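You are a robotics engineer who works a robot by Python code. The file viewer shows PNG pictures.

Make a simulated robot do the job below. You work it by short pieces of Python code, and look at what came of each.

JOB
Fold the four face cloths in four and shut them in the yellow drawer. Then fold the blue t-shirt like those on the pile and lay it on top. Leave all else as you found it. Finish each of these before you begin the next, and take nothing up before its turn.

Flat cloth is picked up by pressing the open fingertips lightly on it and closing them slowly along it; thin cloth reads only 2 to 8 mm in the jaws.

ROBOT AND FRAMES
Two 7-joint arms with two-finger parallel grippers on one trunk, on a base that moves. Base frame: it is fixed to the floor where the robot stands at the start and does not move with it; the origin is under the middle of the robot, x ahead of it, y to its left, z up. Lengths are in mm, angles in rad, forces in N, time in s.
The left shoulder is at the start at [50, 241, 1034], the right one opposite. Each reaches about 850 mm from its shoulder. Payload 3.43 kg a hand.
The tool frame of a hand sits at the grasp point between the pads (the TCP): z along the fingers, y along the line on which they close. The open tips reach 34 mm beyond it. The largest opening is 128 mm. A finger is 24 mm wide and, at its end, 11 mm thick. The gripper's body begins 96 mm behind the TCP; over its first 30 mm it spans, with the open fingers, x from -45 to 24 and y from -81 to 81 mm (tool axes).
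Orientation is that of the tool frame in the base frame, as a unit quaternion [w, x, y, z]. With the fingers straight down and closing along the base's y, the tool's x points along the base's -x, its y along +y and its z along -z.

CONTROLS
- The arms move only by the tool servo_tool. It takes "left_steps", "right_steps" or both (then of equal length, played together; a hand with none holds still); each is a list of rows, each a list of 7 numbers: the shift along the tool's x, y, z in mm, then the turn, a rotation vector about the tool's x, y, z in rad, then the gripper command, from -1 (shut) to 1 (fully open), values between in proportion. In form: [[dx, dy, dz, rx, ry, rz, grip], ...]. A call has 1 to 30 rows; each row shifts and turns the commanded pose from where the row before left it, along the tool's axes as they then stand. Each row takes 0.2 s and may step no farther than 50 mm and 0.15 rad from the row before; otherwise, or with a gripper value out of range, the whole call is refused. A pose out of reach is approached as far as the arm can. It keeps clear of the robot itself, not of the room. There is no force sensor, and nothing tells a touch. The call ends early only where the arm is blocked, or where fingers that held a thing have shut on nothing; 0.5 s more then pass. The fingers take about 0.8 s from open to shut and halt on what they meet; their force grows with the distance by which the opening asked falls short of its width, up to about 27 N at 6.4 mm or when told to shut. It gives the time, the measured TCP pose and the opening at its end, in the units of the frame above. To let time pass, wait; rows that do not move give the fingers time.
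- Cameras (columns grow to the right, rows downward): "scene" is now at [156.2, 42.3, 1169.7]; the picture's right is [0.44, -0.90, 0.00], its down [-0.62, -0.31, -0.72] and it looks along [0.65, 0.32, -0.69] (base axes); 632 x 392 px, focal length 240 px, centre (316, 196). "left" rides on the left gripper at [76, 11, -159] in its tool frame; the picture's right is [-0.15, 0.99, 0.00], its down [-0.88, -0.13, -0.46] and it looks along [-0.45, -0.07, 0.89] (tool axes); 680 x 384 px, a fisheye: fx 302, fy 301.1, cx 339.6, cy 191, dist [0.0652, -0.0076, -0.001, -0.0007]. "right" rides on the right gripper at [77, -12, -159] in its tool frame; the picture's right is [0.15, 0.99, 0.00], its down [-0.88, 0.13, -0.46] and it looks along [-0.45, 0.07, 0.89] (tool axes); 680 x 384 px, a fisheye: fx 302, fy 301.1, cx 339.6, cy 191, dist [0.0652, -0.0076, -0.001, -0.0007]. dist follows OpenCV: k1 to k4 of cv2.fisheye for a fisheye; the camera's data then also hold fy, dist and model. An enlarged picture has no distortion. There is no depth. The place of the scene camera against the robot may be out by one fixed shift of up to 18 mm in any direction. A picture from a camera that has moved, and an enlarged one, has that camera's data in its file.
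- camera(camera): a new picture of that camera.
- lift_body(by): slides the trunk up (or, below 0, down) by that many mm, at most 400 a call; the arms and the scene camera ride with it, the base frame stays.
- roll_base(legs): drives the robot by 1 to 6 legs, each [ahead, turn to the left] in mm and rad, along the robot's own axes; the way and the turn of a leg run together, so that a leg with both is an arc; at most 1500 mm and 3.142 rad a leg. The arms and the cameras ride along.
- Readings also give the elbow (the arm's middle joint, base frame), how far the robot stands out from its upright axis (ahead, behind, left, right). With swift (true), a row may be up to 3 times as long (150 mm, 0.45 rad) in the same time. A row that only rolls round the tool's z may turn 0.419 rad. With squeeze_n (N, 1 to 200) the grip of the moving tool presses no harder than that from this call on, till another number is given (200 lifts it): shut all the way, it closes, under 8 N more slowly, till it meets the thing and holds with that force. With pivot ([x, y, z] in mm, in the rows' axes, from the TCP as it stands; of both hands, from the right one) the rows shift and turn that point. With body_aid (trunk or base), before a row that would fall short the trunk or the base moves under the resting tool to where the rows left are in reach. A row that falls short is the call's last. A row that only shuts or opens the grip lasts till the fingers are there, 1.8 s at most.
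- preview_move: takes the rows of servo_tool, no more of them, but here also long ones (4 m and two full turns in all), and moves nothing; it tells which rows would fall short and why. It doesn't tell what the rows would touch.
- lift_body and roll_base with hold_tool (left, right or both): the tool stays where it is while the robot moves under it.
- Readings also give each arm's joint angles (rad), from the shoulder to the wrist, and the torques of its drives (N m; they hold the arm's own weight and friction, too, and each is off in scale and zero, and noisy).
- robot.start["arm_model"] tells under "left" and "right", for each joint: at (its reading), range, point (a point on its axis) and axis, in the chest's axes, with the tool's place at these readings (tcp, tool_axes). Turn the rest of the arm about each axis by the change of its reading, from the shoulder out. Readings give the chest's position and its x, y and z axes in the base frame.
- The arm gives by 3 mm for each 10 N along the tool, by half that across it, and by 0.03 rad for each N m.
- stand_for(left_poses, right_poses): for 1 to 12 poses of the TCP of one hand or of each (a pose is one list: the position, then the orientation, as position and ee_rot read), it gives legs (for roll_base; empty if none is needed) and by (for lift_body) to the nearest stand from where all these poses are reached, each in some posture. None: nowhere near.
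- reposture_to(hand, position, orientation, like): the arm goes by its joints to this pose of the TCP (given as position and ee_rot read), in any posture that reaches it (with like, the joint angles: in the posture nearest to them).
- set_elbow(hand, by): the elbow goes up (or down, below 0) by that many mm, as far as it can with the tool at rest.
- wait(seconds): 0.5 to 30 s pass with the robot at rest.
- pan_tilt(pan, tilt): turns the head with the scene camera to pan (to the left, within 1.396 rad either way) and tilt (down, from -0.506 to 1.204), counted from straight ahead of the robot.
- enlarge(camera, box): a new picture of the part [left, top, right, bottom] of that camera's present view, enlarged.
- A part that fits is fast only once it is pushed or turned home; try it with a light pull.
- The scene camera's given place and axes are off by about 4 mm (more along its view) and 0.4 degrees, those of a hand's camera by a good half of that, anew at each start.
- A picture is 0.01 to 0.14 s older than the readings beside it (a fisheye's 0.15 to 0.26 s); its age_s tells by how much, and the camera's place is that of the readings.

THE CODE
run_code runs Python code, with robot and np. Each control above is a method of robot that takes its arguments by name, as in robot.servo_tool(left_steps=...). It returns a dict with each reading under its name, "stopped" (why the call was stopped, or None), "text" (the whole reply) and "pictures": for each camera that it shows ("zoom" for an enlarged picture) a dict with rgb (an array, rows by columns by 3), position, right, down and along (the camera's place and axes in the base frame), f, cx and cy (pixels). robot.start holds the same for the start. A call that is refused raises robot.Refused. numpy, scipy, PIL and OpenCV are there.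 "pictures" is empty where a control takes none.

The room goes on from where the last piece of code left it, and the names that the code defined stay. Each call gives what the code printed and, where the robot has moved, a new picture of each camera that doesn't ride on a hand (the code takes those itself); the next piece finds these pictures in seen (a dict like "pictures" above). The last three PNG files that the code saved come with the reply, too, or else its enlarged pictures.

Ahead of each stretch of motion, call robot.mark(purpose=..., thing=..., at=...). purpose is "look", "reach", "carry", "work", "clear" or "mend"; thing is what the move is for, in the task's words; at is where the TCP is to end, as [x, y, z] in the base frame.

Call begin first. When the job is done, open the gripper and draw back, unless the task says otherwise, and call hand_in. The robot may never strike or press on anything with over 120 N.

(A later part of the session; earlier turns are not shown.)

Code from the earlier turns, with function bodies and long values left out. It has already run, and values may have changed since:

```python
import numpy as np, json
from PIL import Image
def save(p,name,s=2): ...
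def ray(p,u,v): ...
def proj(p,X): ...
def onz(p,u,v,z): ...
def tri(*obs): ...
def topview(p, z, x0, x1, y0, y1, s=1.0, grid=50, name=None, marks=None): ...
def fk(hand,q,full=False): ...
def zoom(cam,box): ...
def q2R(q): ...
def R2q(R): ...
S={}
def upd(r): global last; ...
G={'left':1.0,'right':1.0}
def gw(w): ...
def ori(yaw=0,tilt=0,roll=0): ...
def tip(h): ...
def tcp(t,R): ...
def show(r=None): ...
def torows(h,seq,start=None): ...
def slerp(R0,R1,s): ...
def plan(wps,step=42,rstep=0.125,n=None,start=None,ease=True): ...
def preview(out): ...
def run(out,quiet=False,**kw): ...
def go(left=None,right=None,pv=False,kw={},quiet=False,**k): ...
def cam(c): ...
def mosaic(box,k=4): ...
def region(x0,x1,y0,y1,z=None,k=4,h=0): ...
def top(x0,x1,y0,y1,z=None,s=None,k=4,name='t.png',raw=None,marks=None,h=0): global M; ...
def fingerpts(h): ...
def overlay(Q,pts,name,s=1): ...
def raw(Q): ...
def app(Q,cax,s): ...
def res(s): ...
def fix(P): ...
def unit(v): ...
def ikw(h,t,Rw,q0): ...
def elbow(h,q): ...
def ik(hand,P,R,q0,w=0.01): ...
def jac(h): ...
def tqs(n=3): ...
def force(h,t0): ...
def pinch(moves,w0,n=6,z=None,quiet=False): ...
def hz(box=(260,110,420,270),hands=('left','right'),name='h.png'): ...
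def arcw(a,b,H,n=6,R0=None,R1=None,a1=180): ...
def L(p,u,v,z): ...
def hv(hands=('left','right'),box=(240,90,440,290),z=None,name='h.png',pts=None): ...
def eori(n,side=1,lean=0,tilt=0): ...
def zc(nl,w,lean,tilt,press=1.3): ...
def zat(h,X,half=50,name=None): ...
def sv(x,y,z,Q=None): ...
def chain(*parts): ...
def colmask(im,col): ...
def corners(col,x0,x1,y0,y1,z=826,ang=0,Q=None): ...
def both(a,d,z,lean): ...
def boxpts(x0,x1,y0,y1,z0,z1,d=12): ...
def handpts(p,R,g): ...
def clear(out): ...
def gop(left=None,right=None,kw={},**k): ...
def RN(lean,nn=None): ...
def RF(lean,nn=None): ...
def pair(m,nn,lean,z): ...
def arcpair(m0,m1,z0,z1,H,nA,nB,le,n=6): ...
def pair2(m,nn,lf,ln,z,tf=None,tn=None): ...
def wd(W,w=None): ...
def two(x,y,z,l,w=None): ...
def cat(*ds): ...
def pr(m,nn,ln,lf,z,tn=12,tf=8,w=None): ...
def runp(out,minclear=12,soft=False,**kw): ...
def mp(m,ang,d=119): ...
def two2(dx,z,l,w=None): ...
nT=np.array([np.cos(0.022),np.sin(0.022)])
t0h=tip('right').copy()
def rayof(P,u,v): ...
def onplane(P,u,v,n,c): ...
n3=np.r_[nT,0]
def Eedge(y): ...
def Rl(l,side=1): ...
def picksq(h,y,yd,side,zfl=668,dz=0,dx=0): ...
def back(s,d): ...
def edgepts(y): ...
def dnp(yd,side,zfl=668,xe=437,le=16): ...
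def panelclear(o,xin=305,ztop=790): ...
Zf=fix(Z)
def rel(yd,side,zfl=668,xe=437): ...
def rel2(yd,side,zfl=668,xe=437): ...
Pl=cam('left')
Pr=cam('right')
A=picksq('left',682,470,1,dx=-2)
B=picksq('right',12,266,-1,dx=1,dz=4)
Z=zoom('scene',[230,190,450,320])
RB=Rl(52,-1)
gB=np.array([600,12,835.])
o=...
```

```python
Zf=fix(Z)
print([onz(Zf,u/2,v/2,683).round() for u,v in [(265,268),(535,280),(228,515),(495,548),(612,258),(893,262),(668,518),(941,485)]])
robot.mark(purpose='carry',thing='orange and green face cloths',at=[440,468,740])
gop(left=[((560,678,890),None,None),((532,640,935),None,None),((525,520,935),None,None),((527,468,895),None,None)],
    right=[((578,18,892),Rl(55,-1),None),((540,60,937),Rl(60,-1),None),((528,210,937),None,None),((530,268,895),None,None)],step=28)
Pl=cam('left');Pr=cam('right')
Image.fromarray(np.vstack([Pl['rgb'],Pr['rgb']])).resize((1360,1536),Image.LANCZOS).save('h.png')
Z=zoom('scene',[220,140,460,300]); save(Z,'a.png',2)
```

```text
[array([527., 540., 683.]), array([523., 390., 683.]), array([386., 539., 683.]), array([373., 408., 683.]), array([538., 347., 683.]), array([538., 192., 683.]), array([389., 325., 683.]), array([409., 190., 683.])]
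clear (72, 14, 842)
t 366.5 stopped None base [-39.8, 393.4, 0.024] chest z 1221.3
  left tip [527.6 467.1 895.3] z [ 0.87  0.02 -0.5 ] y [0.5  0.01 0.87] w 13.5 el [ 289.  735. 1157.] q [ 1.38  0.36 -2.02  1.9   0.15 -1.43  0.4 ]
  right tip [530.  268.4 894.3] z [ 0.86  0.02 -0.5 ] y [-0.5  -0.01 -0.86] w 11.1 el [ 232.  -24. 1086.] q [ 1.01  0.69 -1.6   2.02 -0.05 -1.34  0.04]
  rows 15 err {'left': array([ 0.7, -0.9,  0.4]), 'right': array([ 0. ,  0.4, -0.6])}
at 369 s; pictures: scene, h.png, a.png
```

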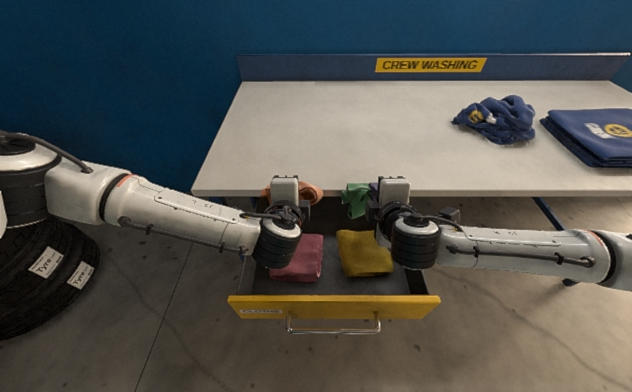

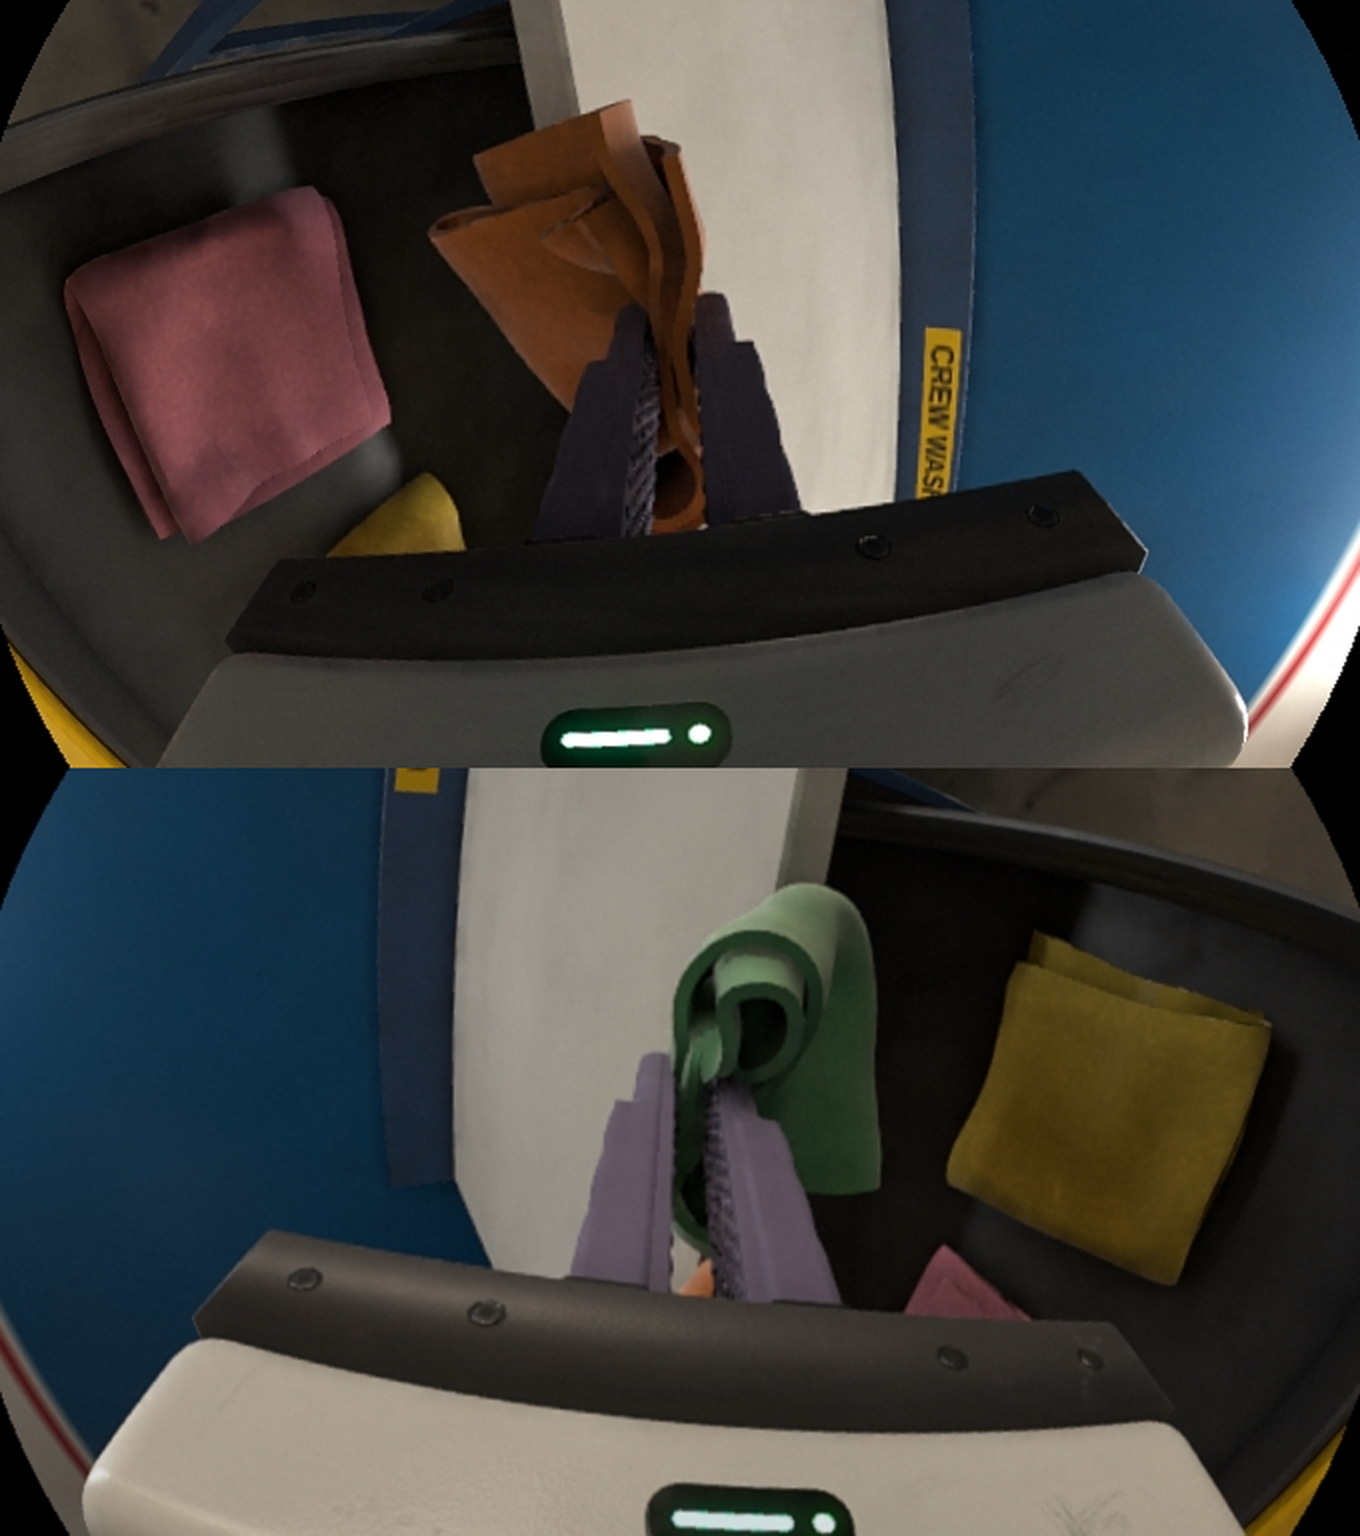

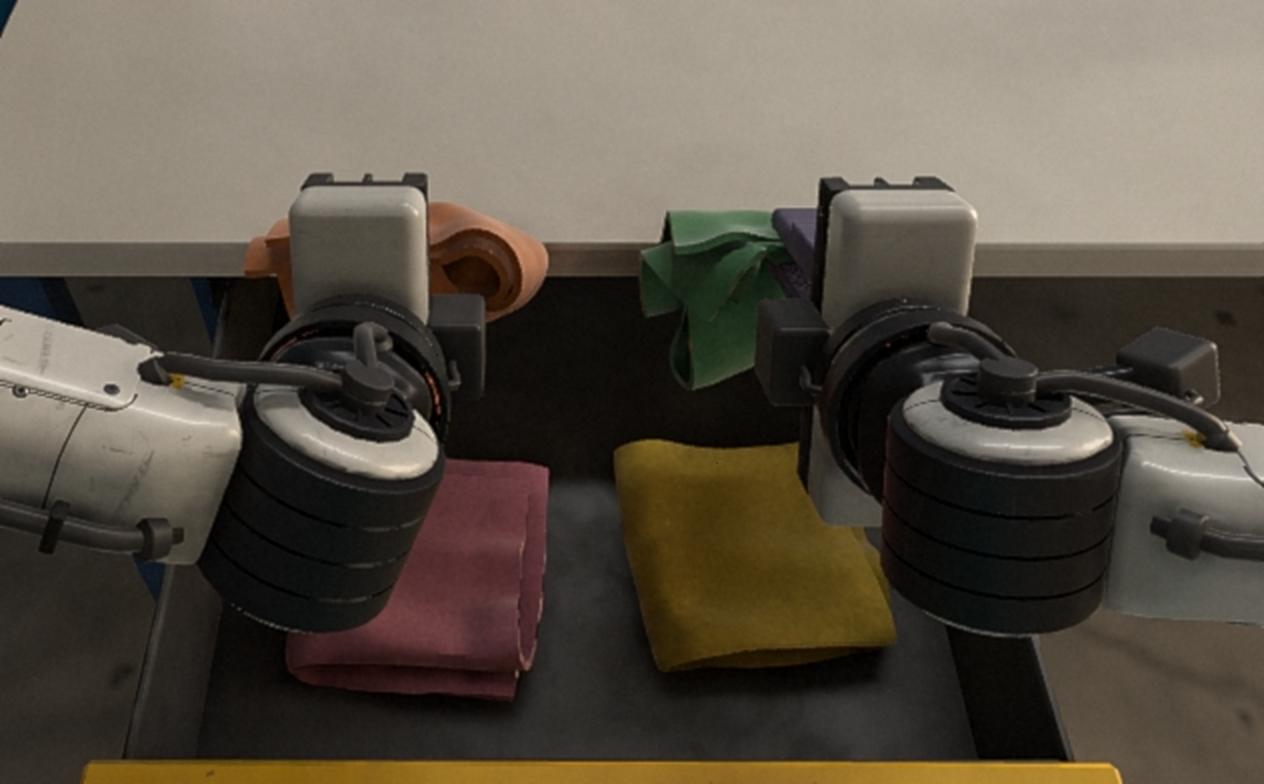

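```python
def dn2(yd,side,xf,zt=690):
    return [((xf-14,yd,zt+155),Rl(58,side),None),((xf-22,yd,zt+113),Rl(50,side),None),((xf-62,yd,zt+70),Rl(35,side),None),((xf-94,yd,zt+40),Rl(24,side),None),((xf-103,yd,zt+20),Rl(17,side),None)]
o=plan({'left':dn2(464,1,530),'right':dn2(268,-1,540,692)},step=22,rstep=0.09)
print('panel',panelclear(o))
runp(o)
Pl=cam('left');Pr=cam('right')
Image.fromarray(np.vstack([Pl['rgb'],Pr['rgb']])).resize((1360,1536),Image.LANCZOS).save('h.png')
Z=zoom('scene',[240,190,440,310]); save(Z,'a.png',2)
```

```text
panel 20
clear (68, 3, 810)
t 372.8 stopped None base [-39.8, 393.4, 0.024] chest z 1220.7
  left tip [426.9 464.3 710.4] z [ 0.29  0.01 -0.96] y [0.96 0.02 0.29] w 13.0 el [ 282.  717. 1114.] q [ 1.23  0.31 -1.97  1.57  0.88 -1.06  0.  ]
  right tip [437.  267.5 712.2] z [ 0.29  0.01 -0.96] y [-0.96 -0.02 -0.29] w 11.1 el [ 243.    6. 1069.] q [ 0.98  0.57 -1.62  1.67  0.72 -1.17 -0.28]
  rows 13 err {'left': array([-0.1,  0.3,  0.4]), 'right': array([ 0. , -0.6,  0.2])}
at 373 s; pictures: scene, h.png, a.png
```

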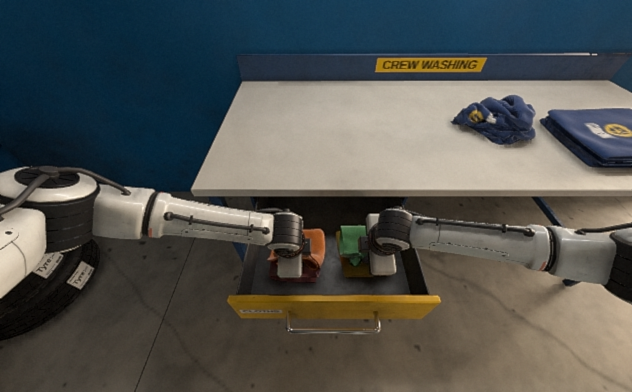

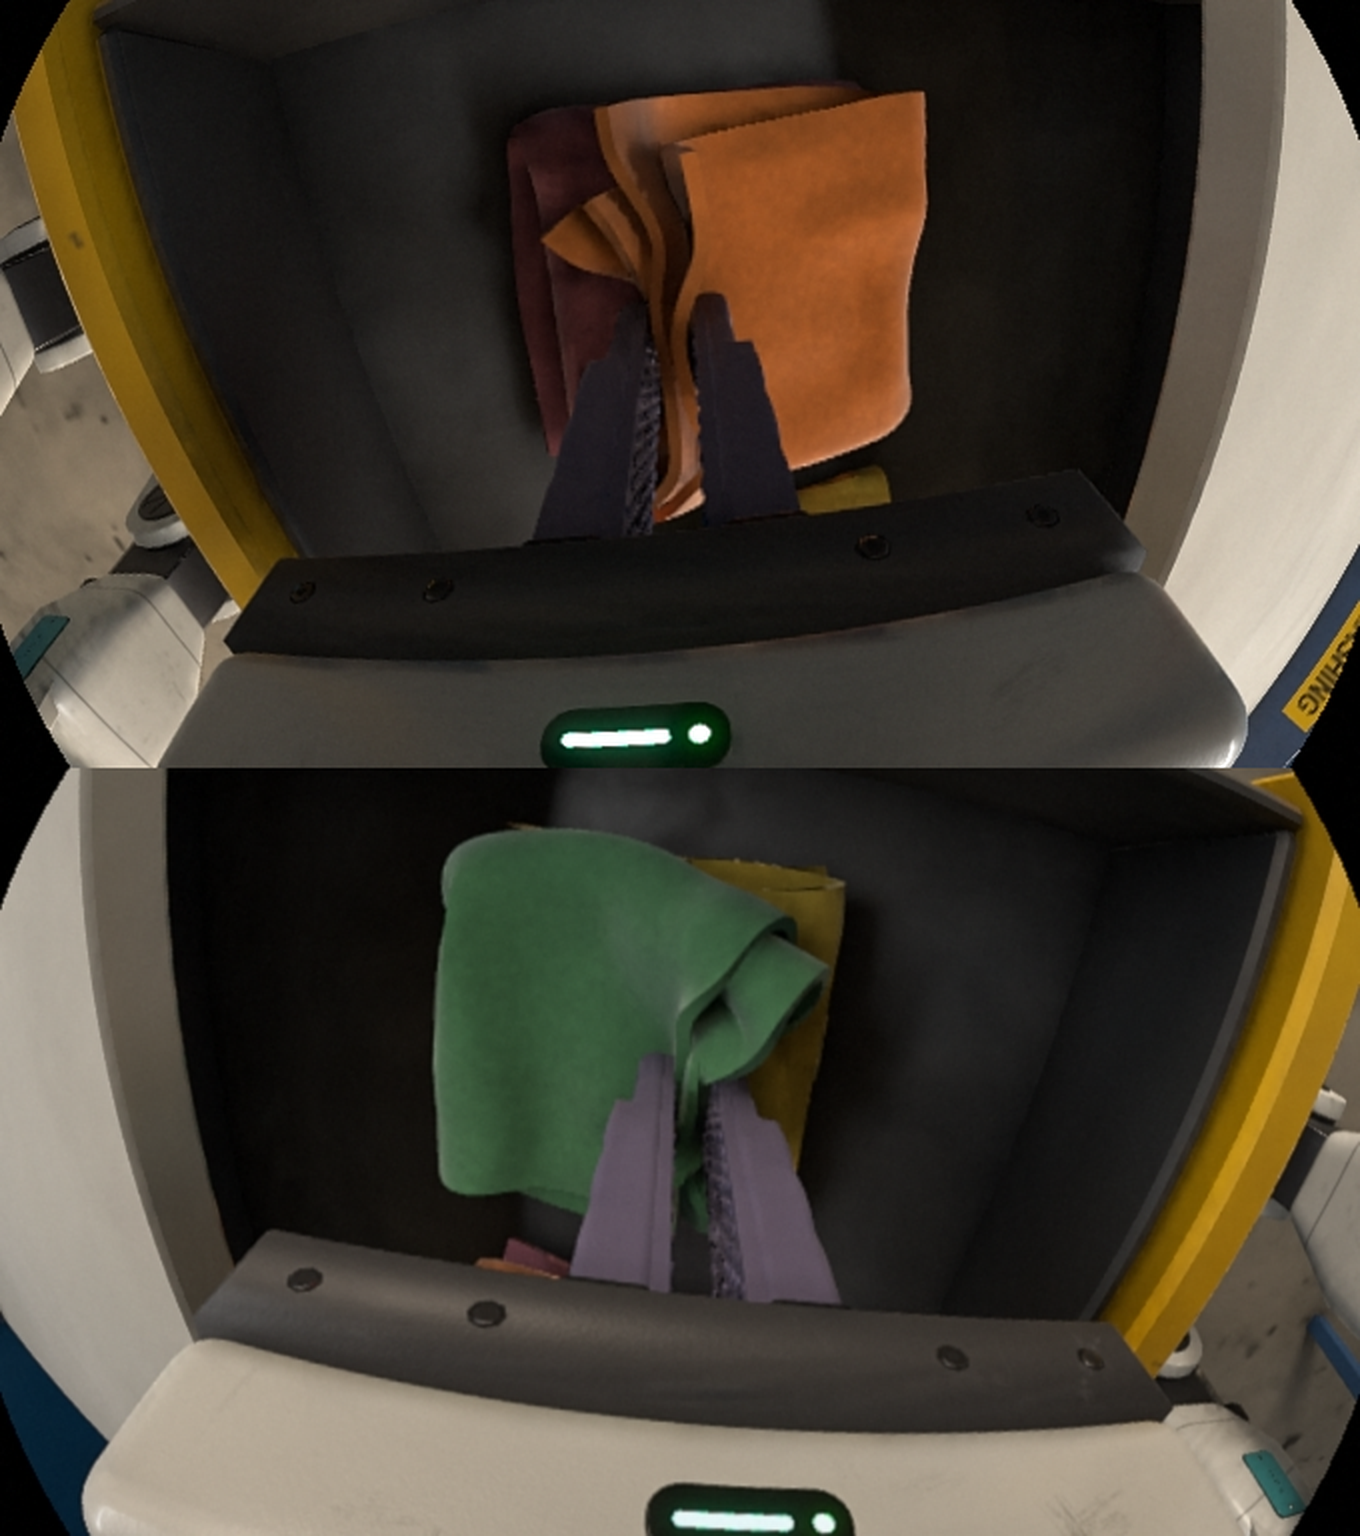

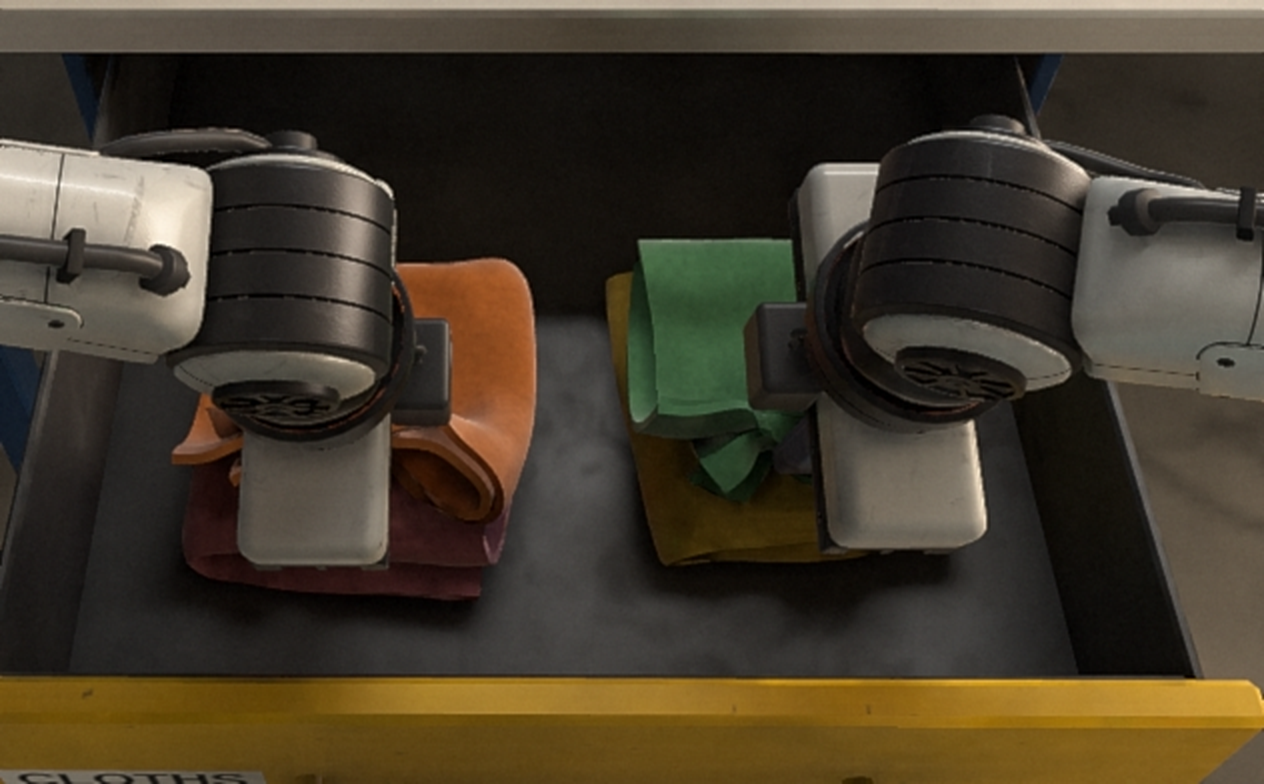

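```python
Z=zoom('scene',[330,218,400,280]); save(Z,'a.png',2)
hv(('right',),box=(260,60,440,260))
```

```text
at 373 s; pictures: a.png, h.png
```

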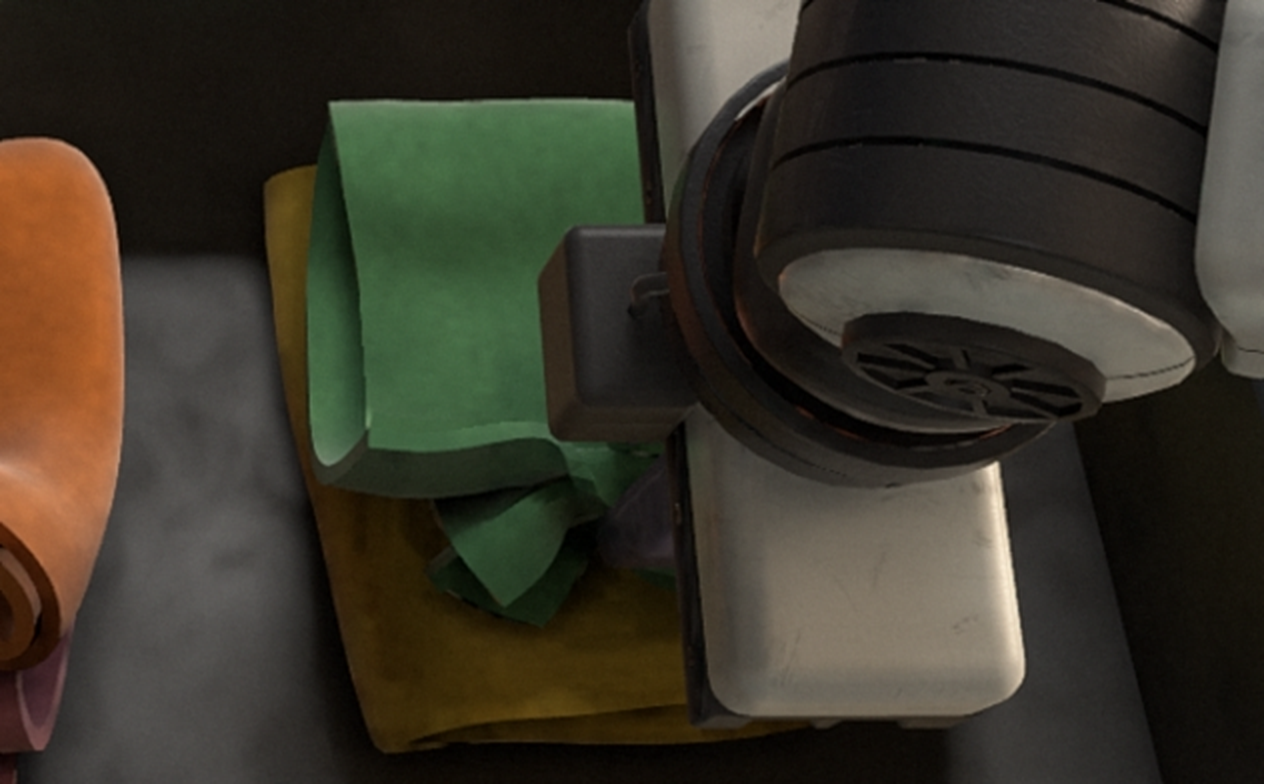

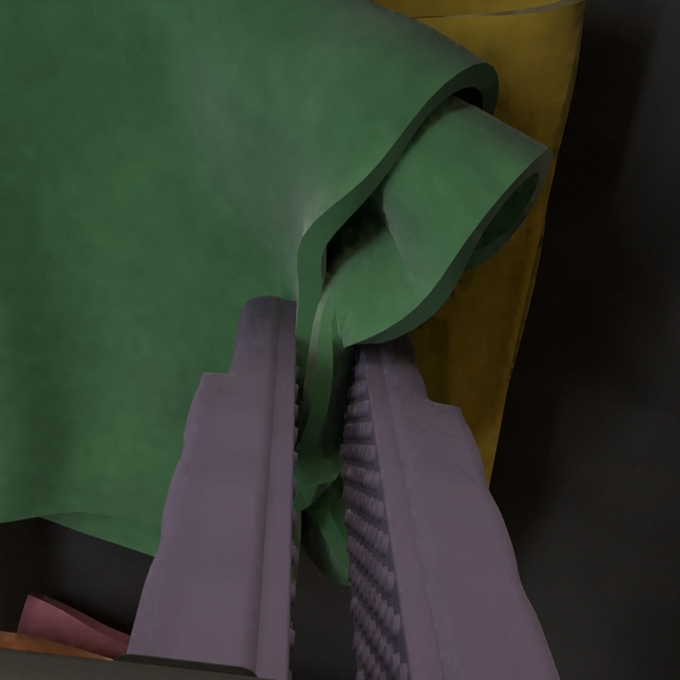

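```python
Zf=fix(Z)
for z in (695,710,725):
    print(z,[onz(Zf,u/2,v/2,z).round()[:2].tolist() for u,v in [(505,605),(540,625),(430,575),(435,500),(325,480),(368,432),(332,102),(268,180),(388,750)]])
Pl=cam('left')
Zl=zoom('left',[330,200,480,300]); save(Zl,'a.png',1)
```

```text
695 [[417.0, 300.0], [412.0, 292.0], [424.0, 316.0], [442.0, 314.0], [446.0, 339.0], [459.0, 328.0], [551.0, 332.0], [528.0, 349.0], [383.0, 328.0]]
710 [[410.0, 302.0], [405.0, 295.0], [416.0, 318.0], [434.0, 316.0], [439.0, 340.0], [451.0, 330.0], [541.0, 334.0], [518.0, 350.0], [377.0, 329.0]]
725 [[403.0, 304.0], [398.0, 297.0], [409.0, 320.0], [427.0, 318.0], [431.0, 341.0], [443.0, 331.0], [531.0, 335.0], [508.0, 352.0], [370.0, 331.0]]
at 373 s; pictures: a.png
```

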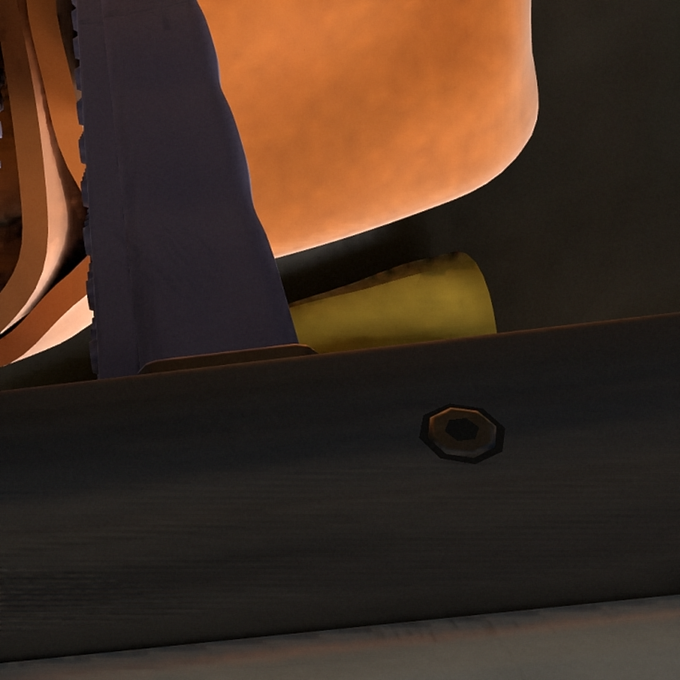

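```python
robot.mark(purpose='clear',thing='orange and green face cloths',at=[410,464,850])
def rel3(h,side,dy):
    t=tip(h)
    return [(t+[-7,dy,0],Rl(16,side),None)],[(t+[-10,dy,3],Rl(14,side),25)],[(t+[-27,dy,12],Rl(8,side),28),(t+[-38,dy,42],Rl(8,side),34),(t+[-25,dy,125],Rl(14,side),40)]
a=rel3('left',1,-4);b=rel3('right',-1,-10)
o=chain(({'left':a[0],'right':b[0]},dict(n=1,ease=False)),({'left':a[1],'right':b[1]},dict(n=2,ease=False)),({'left':a[2],'right':b[2]},dict(step=18,rstep=0.09)))
print('panel',panelclear(o))
runp(o)
hv(box=(220,0,460,240))
Z=zoom('scene',[250,200,420,300]); save(Z,'a.png',2)
```

```text
panel 22
clear (75, 4, 812)
t 375.9 stopped None base [-39.8, 393.4, 0.024] chest z 1221.2
  left tip [401.7 460.4 835.7] z [ 0.24  0.01 -0.97] y [0.97 0.02 0.24] w 40.0 el [ 292.  742. 1186.] q [ 1.47  0.39 -1.86  1.86  1.13 -1.28  0.01]
  right tip [412.  257.5 837.8] z [ 0.24  0.01 -0.97] y [-0.97 -0.02 -0.24] w 40.0 el [ 250.  -28. 1126.] q [ 1.18  0.7  -1.52  1.98  0.97 -1.44 -0.26]
  rows 12 err {'left': array([-0.2, -0. ,  0.3]), 'right': array([-0.1,  0. ,  0.6])}
at 376 s; pictures: scene, h.png, a.png
```

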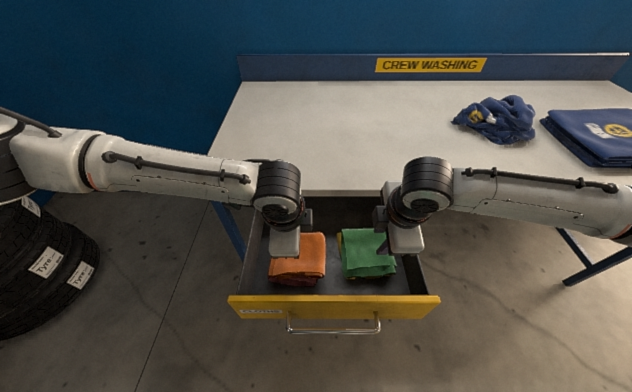

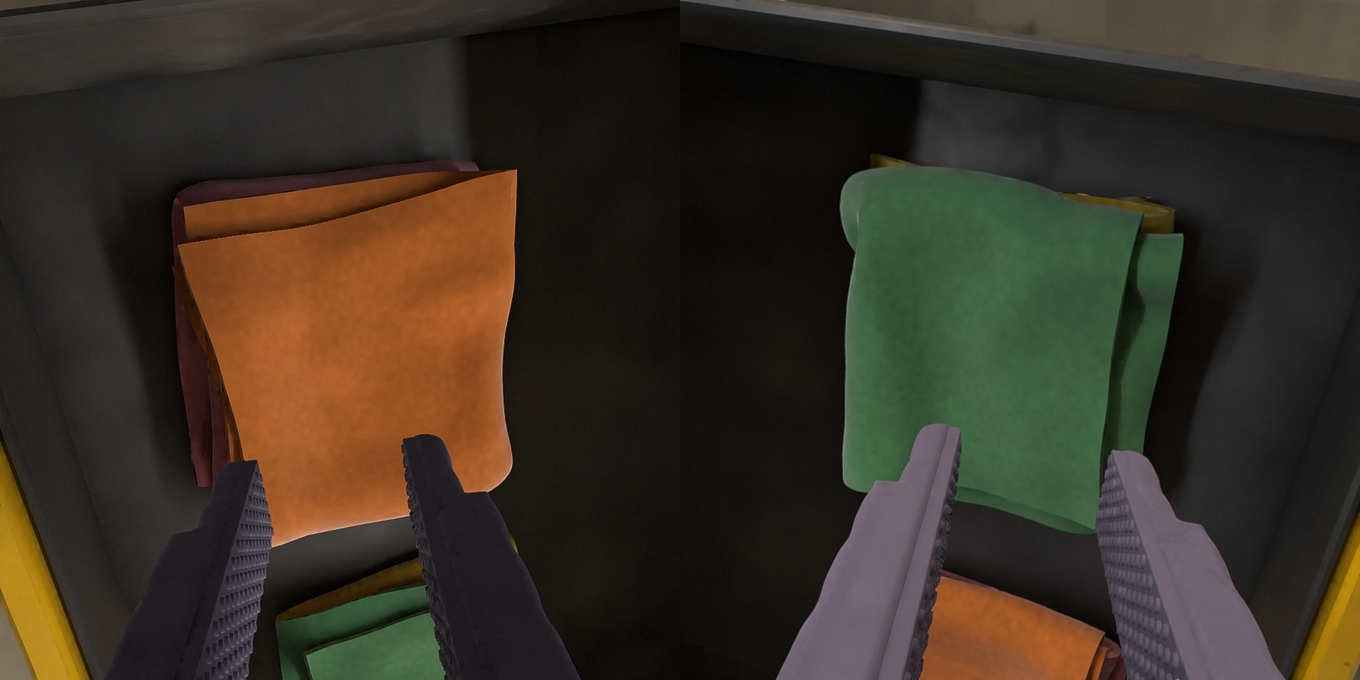

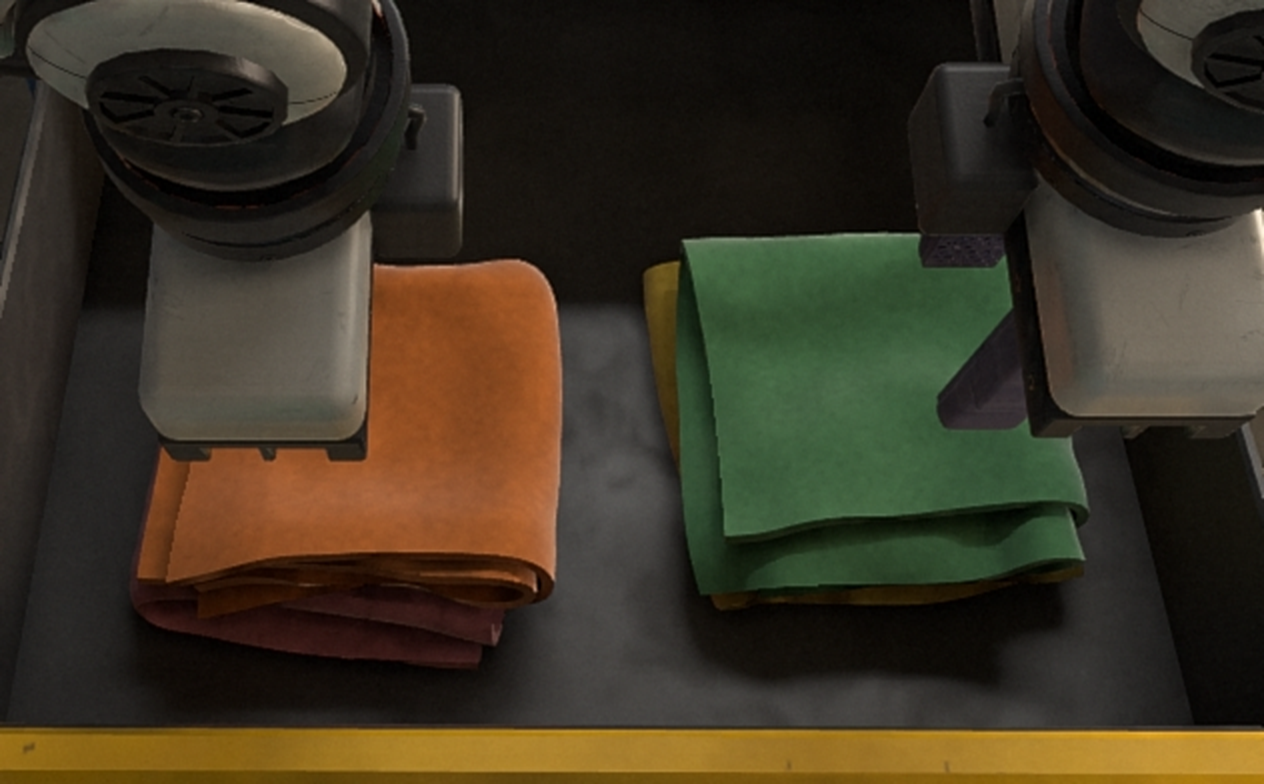

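```python
Zl=zoom('left',[300,185,400,265]); Zr=zoom('right',[290,185,390,265]); Zs=zoom('scene',[335,255,400,290]);Zs2=zoom('scene',[265,258,330,293])
def gam(a,g=0.7): return (255*(a/255.)**g).astype(np.uint8)
Image.fromarray(gam(np.hstack([Zl['rgb'],Zr['rgb']]))).save('h.png')
Image.fromarray(gam(np.hstack([Zs2['rgb'],Zs['rgb']]))).save('a.png')
```

```text
at 376 s; pictures: h.png, a.png
```

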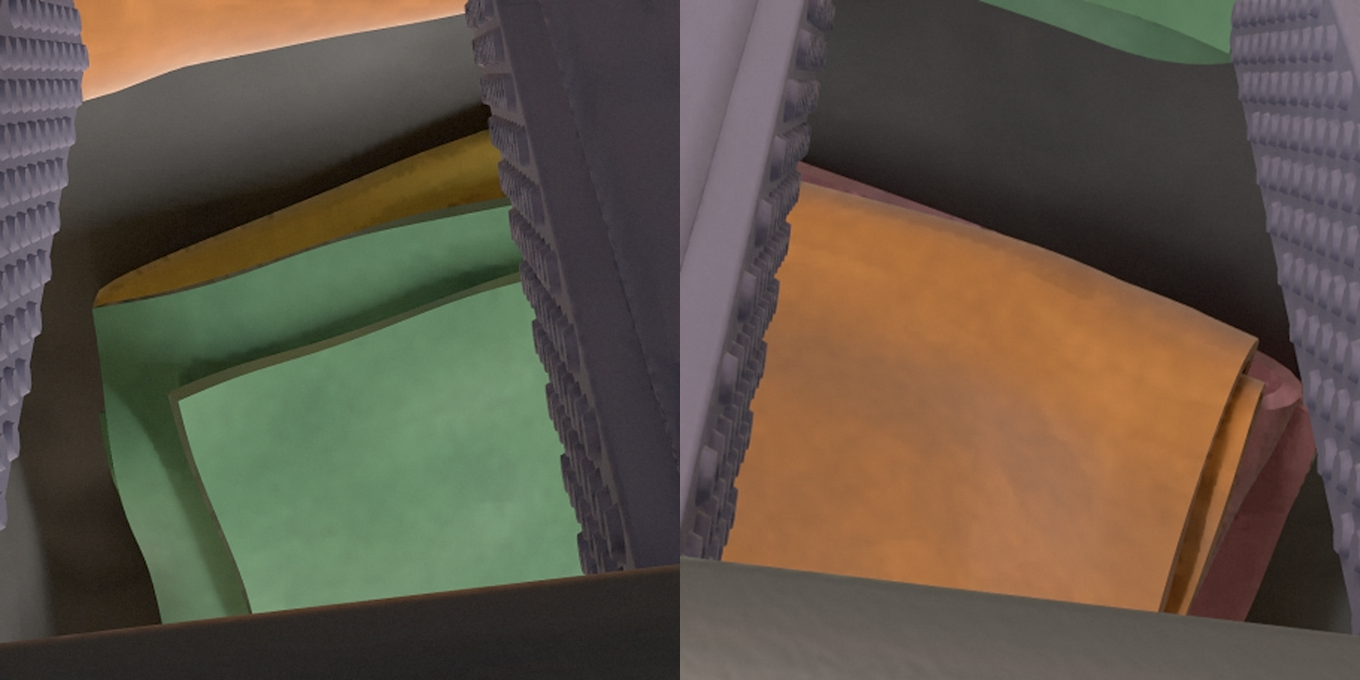

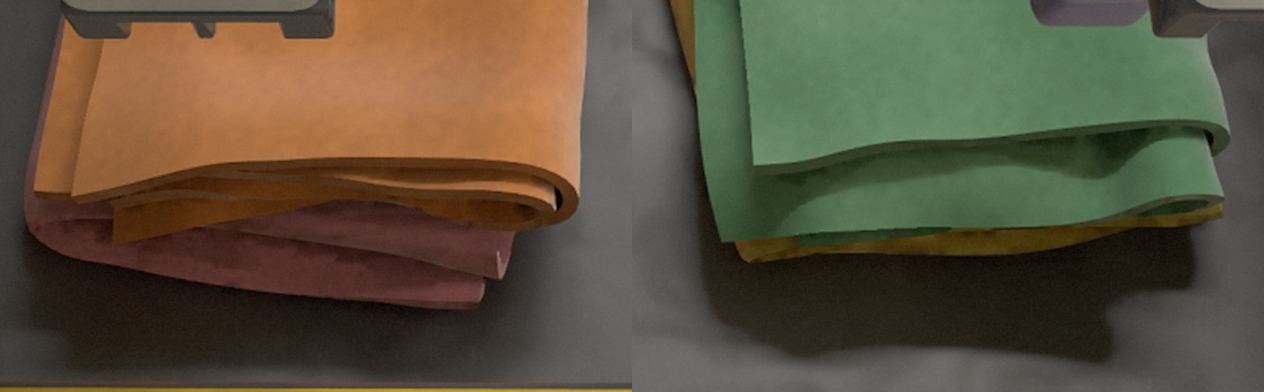

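```python
lat=np.array([-nT[1],nT[0],0])
tcl=t0h+115*lat; tcl[2]=712
topn=tcl-305*n3
RhL=Rl(20,1);zl=RhL[:,2]
robot.mark(purpose='reach',thing='yellow drawer',at=tcp(topn,RhL).round().tolist())
o=plan({'left':[((300,440,835),Rl(14,1),34),((245,428,805),Rl(17,1),30),(topn-45*zl,RhL,28),(topn,RhL,28)],
        'right':[((405,220,880),None,None),((400,180,915),None,None),((398,160,935),None,None),((398,150,945),None,None)]},step=36)
o2=plan({'left':[(tcl,RhL,0)]},start={'left':(topn,RhL,-1)})
print('panel',panelclear({'left':o['left']}),preview(o),preview({'left':o['left']+o2['left']}))
```

```text
panel 6 every row is in reach every row is in reach
at 376 s; pictures: scene
```

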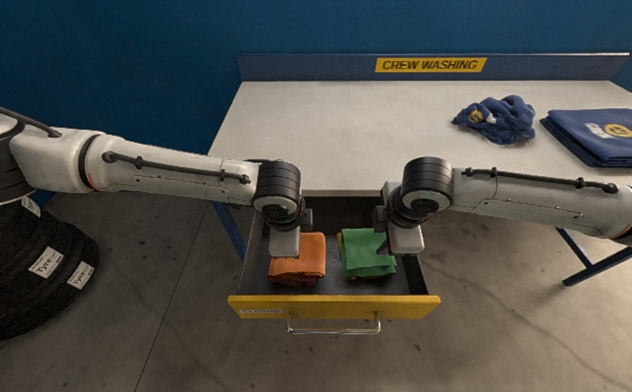

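```python
runp(o)
r=upd(robot.servo_tool(left_steps=[[0,0,0,0,0,0,-1]])); G['left']=-1; print(S['left']['w'],tip('left'))
hv(('left',),box=(220,70,460,310))
robot.mark(purpose='work',thing='yellow drawer',at=tcp(tcl,RhL).round().tolist())
if 8<S['left']['w']<15:
    gop(left=[(tcl-14*n3,RhL,None)],step=30)
    tq0=S['left']['tq'].copy()
    gop(left=[(tcl+2*n3,RhL,None)],n=3,ease=False)
    print(force('left',tq0))
    Pl=cam('left'); save(Pl,'a.png',2)
```

```text
clear (75, 0, 806)
t 378.3 stopped None base [-39.8, 393.4, 0.024] chest z 1221.3
  left tip [251.3 426.3 711.9] z [ 0.34  0.01 -0.94] y [0.94 0.02 0.34] w 27.9 el [ 279.  674. 1085.] q [ 1.15  0.16 -2.18  1.99  0.57 -1.39  0.61]
  right tip [398.1 150.2 944.8] z [ 0.24  0.01 -0.97] y [-0.97 -0.02 -0.24] w 40.0 el [ 179. -110. 1189.] q [ 1.35  1.09 -1.37  2.18  1.27 -1.52 -0.49]
  rows 9 err {'left': array([-0.2,  0.4, -0. ]), 'right': array([ 0.1,  0.2, -0.2])}
11.7 [250.61004439 426.37131564 711.7079771 ]
clear (185, 6, 806)
t 381.8 stopped None base [-39.7, 393.4, 0.024] chest z 1222.1
  left tip [538.4 432.2 711.6] z [ 0.33  0.01 -0.95] y [0.94 0.02 0.33] w 11.8 el [ 296.  638. 1119.] q [ 1.26  0.05 -1.99  1.    1.15 -0.9  -0.33]
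  right tip [398.  150.5 944.8] z [ 0.24  0.01 -0.97] y [-0.97 -0.02 -0.24] w 40.0 el [ 180. -110. 1190.] q [ 1.35  1.09 -1.37  2.18  1.27 -1.52 -0.49]
  rows 12 err {'left': array([-3.6, -0.2, -0.2])}
clear (200, 0, 806)
t 382.7 stopped None base [-39.9, 393.4, 0.024] chest z 1222.2
  left tip [556.1 432.4 711.7] z [ 0.35  0.01 -0.94] y [0.94 0.02 0.35] w 11.8 el [ 294.  629. 1114.] q [ 1.24  0.02 -1.97  0.91  1.17 -0.88 -0.4 ]
  right tip [397.4 150.5 945. ] z [ 0.24  0.01 -0.97] y [-0.97 -0.02 -0.24] w 40.0 el [ 180. -110. 1190.] q [ 1.34  1.09 -1.37  2.18  1.27 -1.52 -0.49]
  rows 3 err {'left': array([-2.5, -0.3, -0.3])}
[-5.9  1.1  2.3]
at 383 s; pictures: scene, h.png, a.png
```

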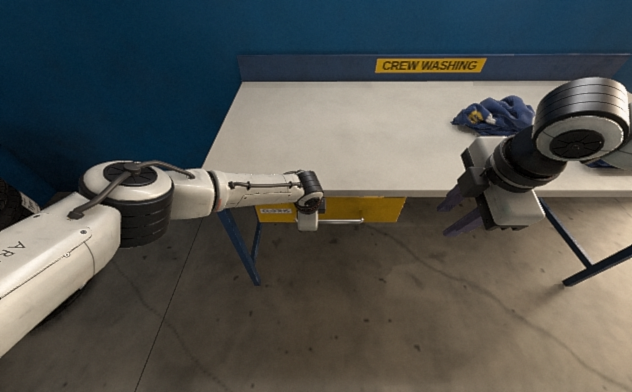

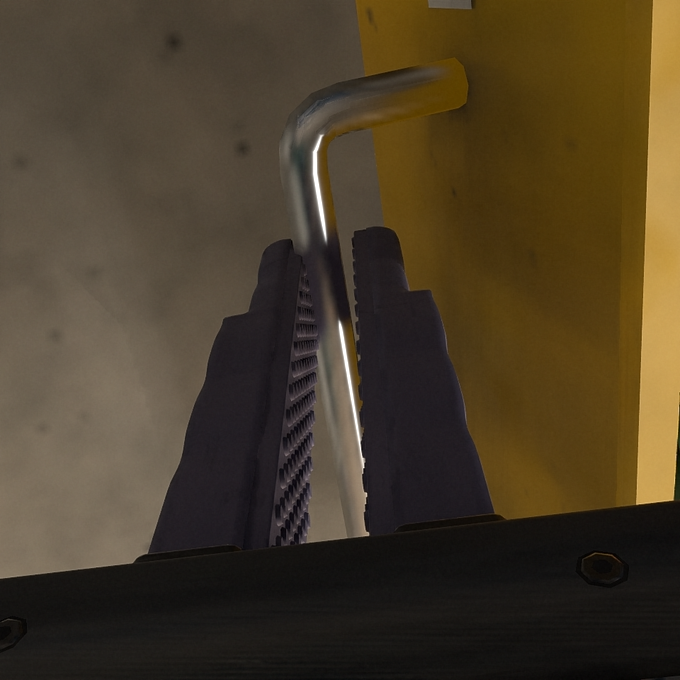

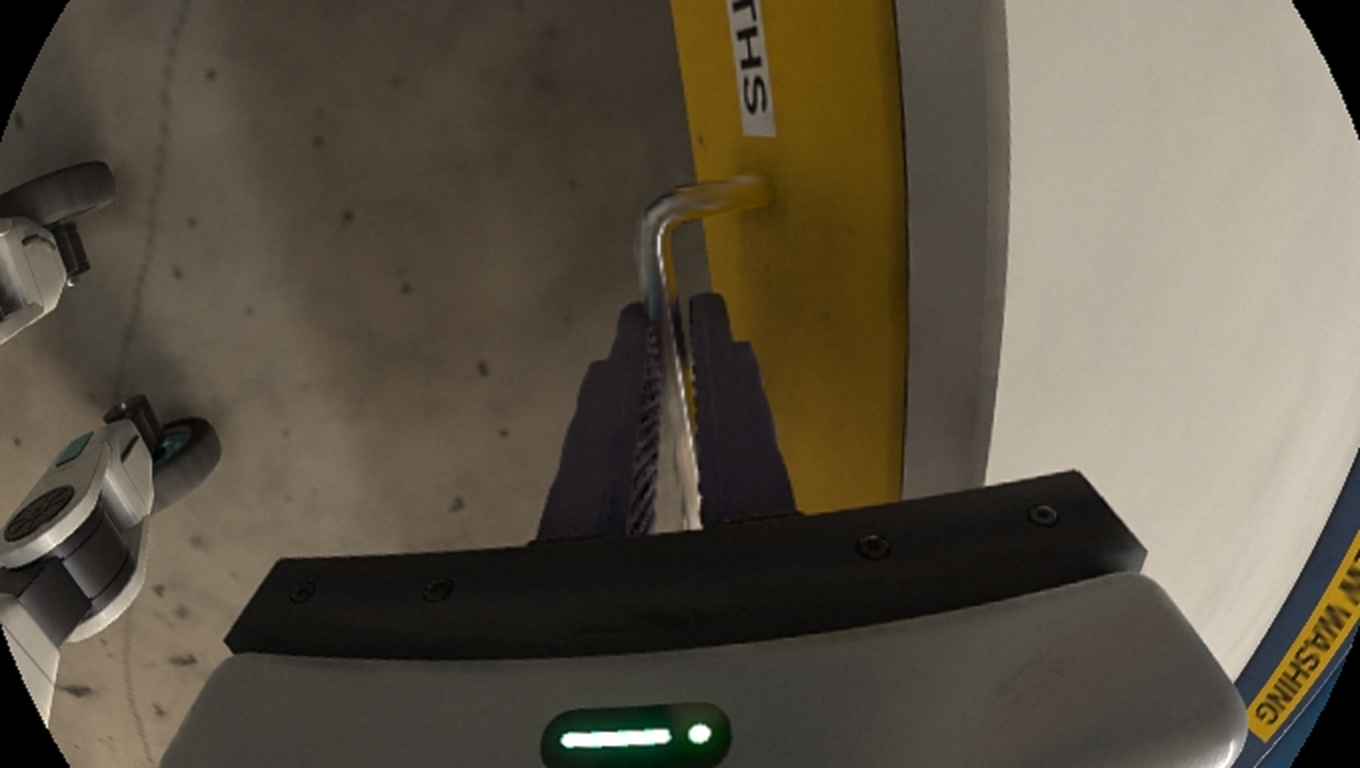

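```python
robot.mark(purpose='clear',thing='yellow drawer',at=[400,640,1000])
th=tip('left').copy()
o=chain(({'left':[(th+[-0.5,0,0],RhL,27)]},dict(n=2,ease=False)),({'left':[(th-45*zl,RhL,30),((490,470,860),RhL,36),((400,640,965),ori(-50,10),45)]},{}))
runp(o)
Z=zoom('scene',[230,170,430,240]); save(Z,'a.png',2)
```

```text
clear (174, 4, 805)
t 386.2 stopped None base [-39.8, 393.4, 0.024] chest z 1220.8
  left tip [403.2 640.1 964.4] z [ 0.13 -0.14 -0.98] y [0.76 0.64 0.01] w 44.9 el [ 165.  897. 1253.] q [ 1.78  1.05 -1.8   1.98  1.64 -1.3   0.02]
  right tip [397.9 150.  944.1] z [ 0.24  0.01 -0.97] y [-0.97 -0.02 -0.24] w 40.0 el [ 179. -110. 1189.] q [ 1.35  1.09 -1.37  2.18  1.27 -1.52 -0.49]
  rows 14 err {'left': array([ 2.7,  0.3, -0.7])}
at 386 s; pictures: scene, a.png
```

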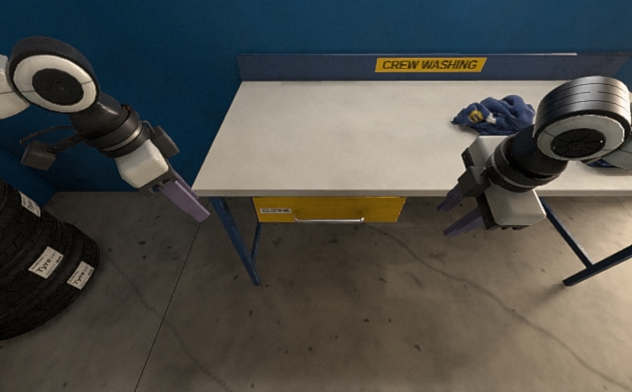

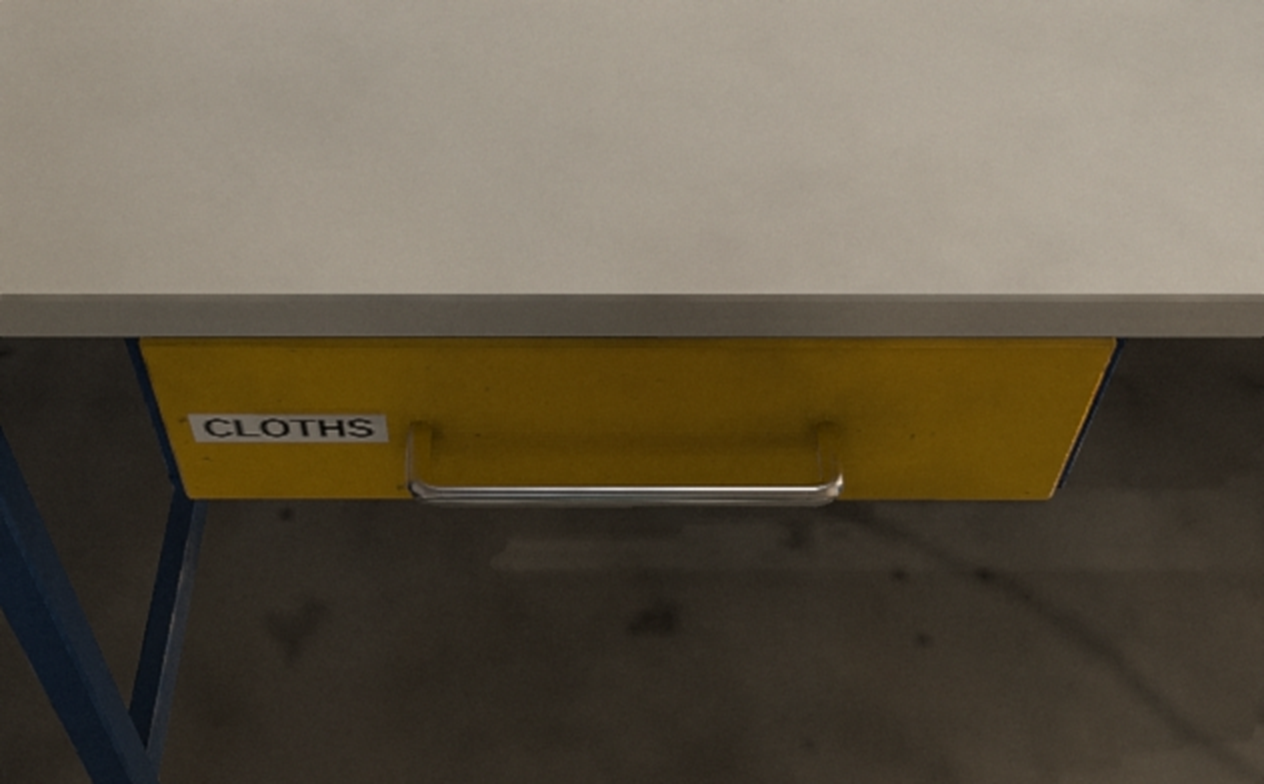

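```python
from scipy.optimize import fsolve
def simlegs(p,legs):
    x,y,th=p
    for d,a in legs:
        if abs(a)<1e-9: x+=d*np.cos(th);y+=d*np.sin(th)
        else: x+=d/a*(np.sin(th+a)-np.sin(th));y-=d/a*(np.cos(th+a)-np.cos(th));th+=a
    return np.array([x,y,th])
b0=np.array(S['base'],float);print(b0)
def L3(v): return [[100,-v[0]],[v[1],0],[230*(v[0]+0.022-b0[2]),v[0]+0.022-b0[2]]]
v=fsolve(lambda v:(simlegs(b0,L3(v))-[371,50,0.022])[:2],[0.9,300]);legs=L3(v);print(legs,simlegs(b0,legs[:2]))
robot.mark(purpose='reach',thing='blue t-shirt',at=[900,-250,900])
r=upd(robot.roll_base(legs=[[float(a),float(b)] for a,b in legs[:2]]));show(r)
```

```text
[-3.980e+01  3.934e+02  2.400e-02]
[[100, np.float64(-1.012372188590039)], [np.float64(234.15527684167353), 0], [np.float64(232.38560337570897), np.float64(1.010372188590039)]] [173.86011538 153.43283634  -0.98837219]
t 390.4 stopped None base [171.5, 153.5, -0.995] chest z 1220.8
  left tip [618.6 -97.9 963.4] z [-0.05 -0.18 -0.98] y [ 0.95 -0.31  0.01] w 44.9 el [ 711.  240. 1253.] q [ 1.78  1.05 -1.8   1.97  1.64 -1.31  0.02]
  right tip [ 198.3 -351.7  943.3] z [ 0.13 -0.2  -0.97] y [-0.53  0.81 -0.24] w 40.0 el [-138. -301. 1189.] q [ 1.35  1.09 -1.36  2.18  1.27 -1.52 -0.49]
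at 390 s; pictures: scene
```

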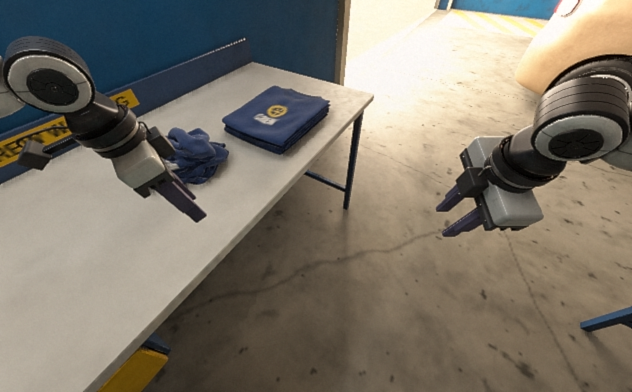

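```python
Zp1=zoom('scene',[215,78,340,160]); Image.fromarray(gam(Zp1['rgb'])).resize((1264,784),Image.LANCZOS).save('a.png')
Zp1=fix(Zp1)
Zh1=zoom('scene',[150,118,240,192]); Image.fromarray(gam(Zh1['rgb'])).resize((1264,784),Image.LANCZOS).save('h.png'); Zh1=fix(Zh1)
top(620,1150,-900,-380,z=870,k=5)
print(Zp1['rgb'].shape,Zp1['position'])
```

```text
(392, 632, 3) [ 260.84887606   20.6185459  1332.46850502]
at 390 s; pictures: a.png, h.png, t.png
```

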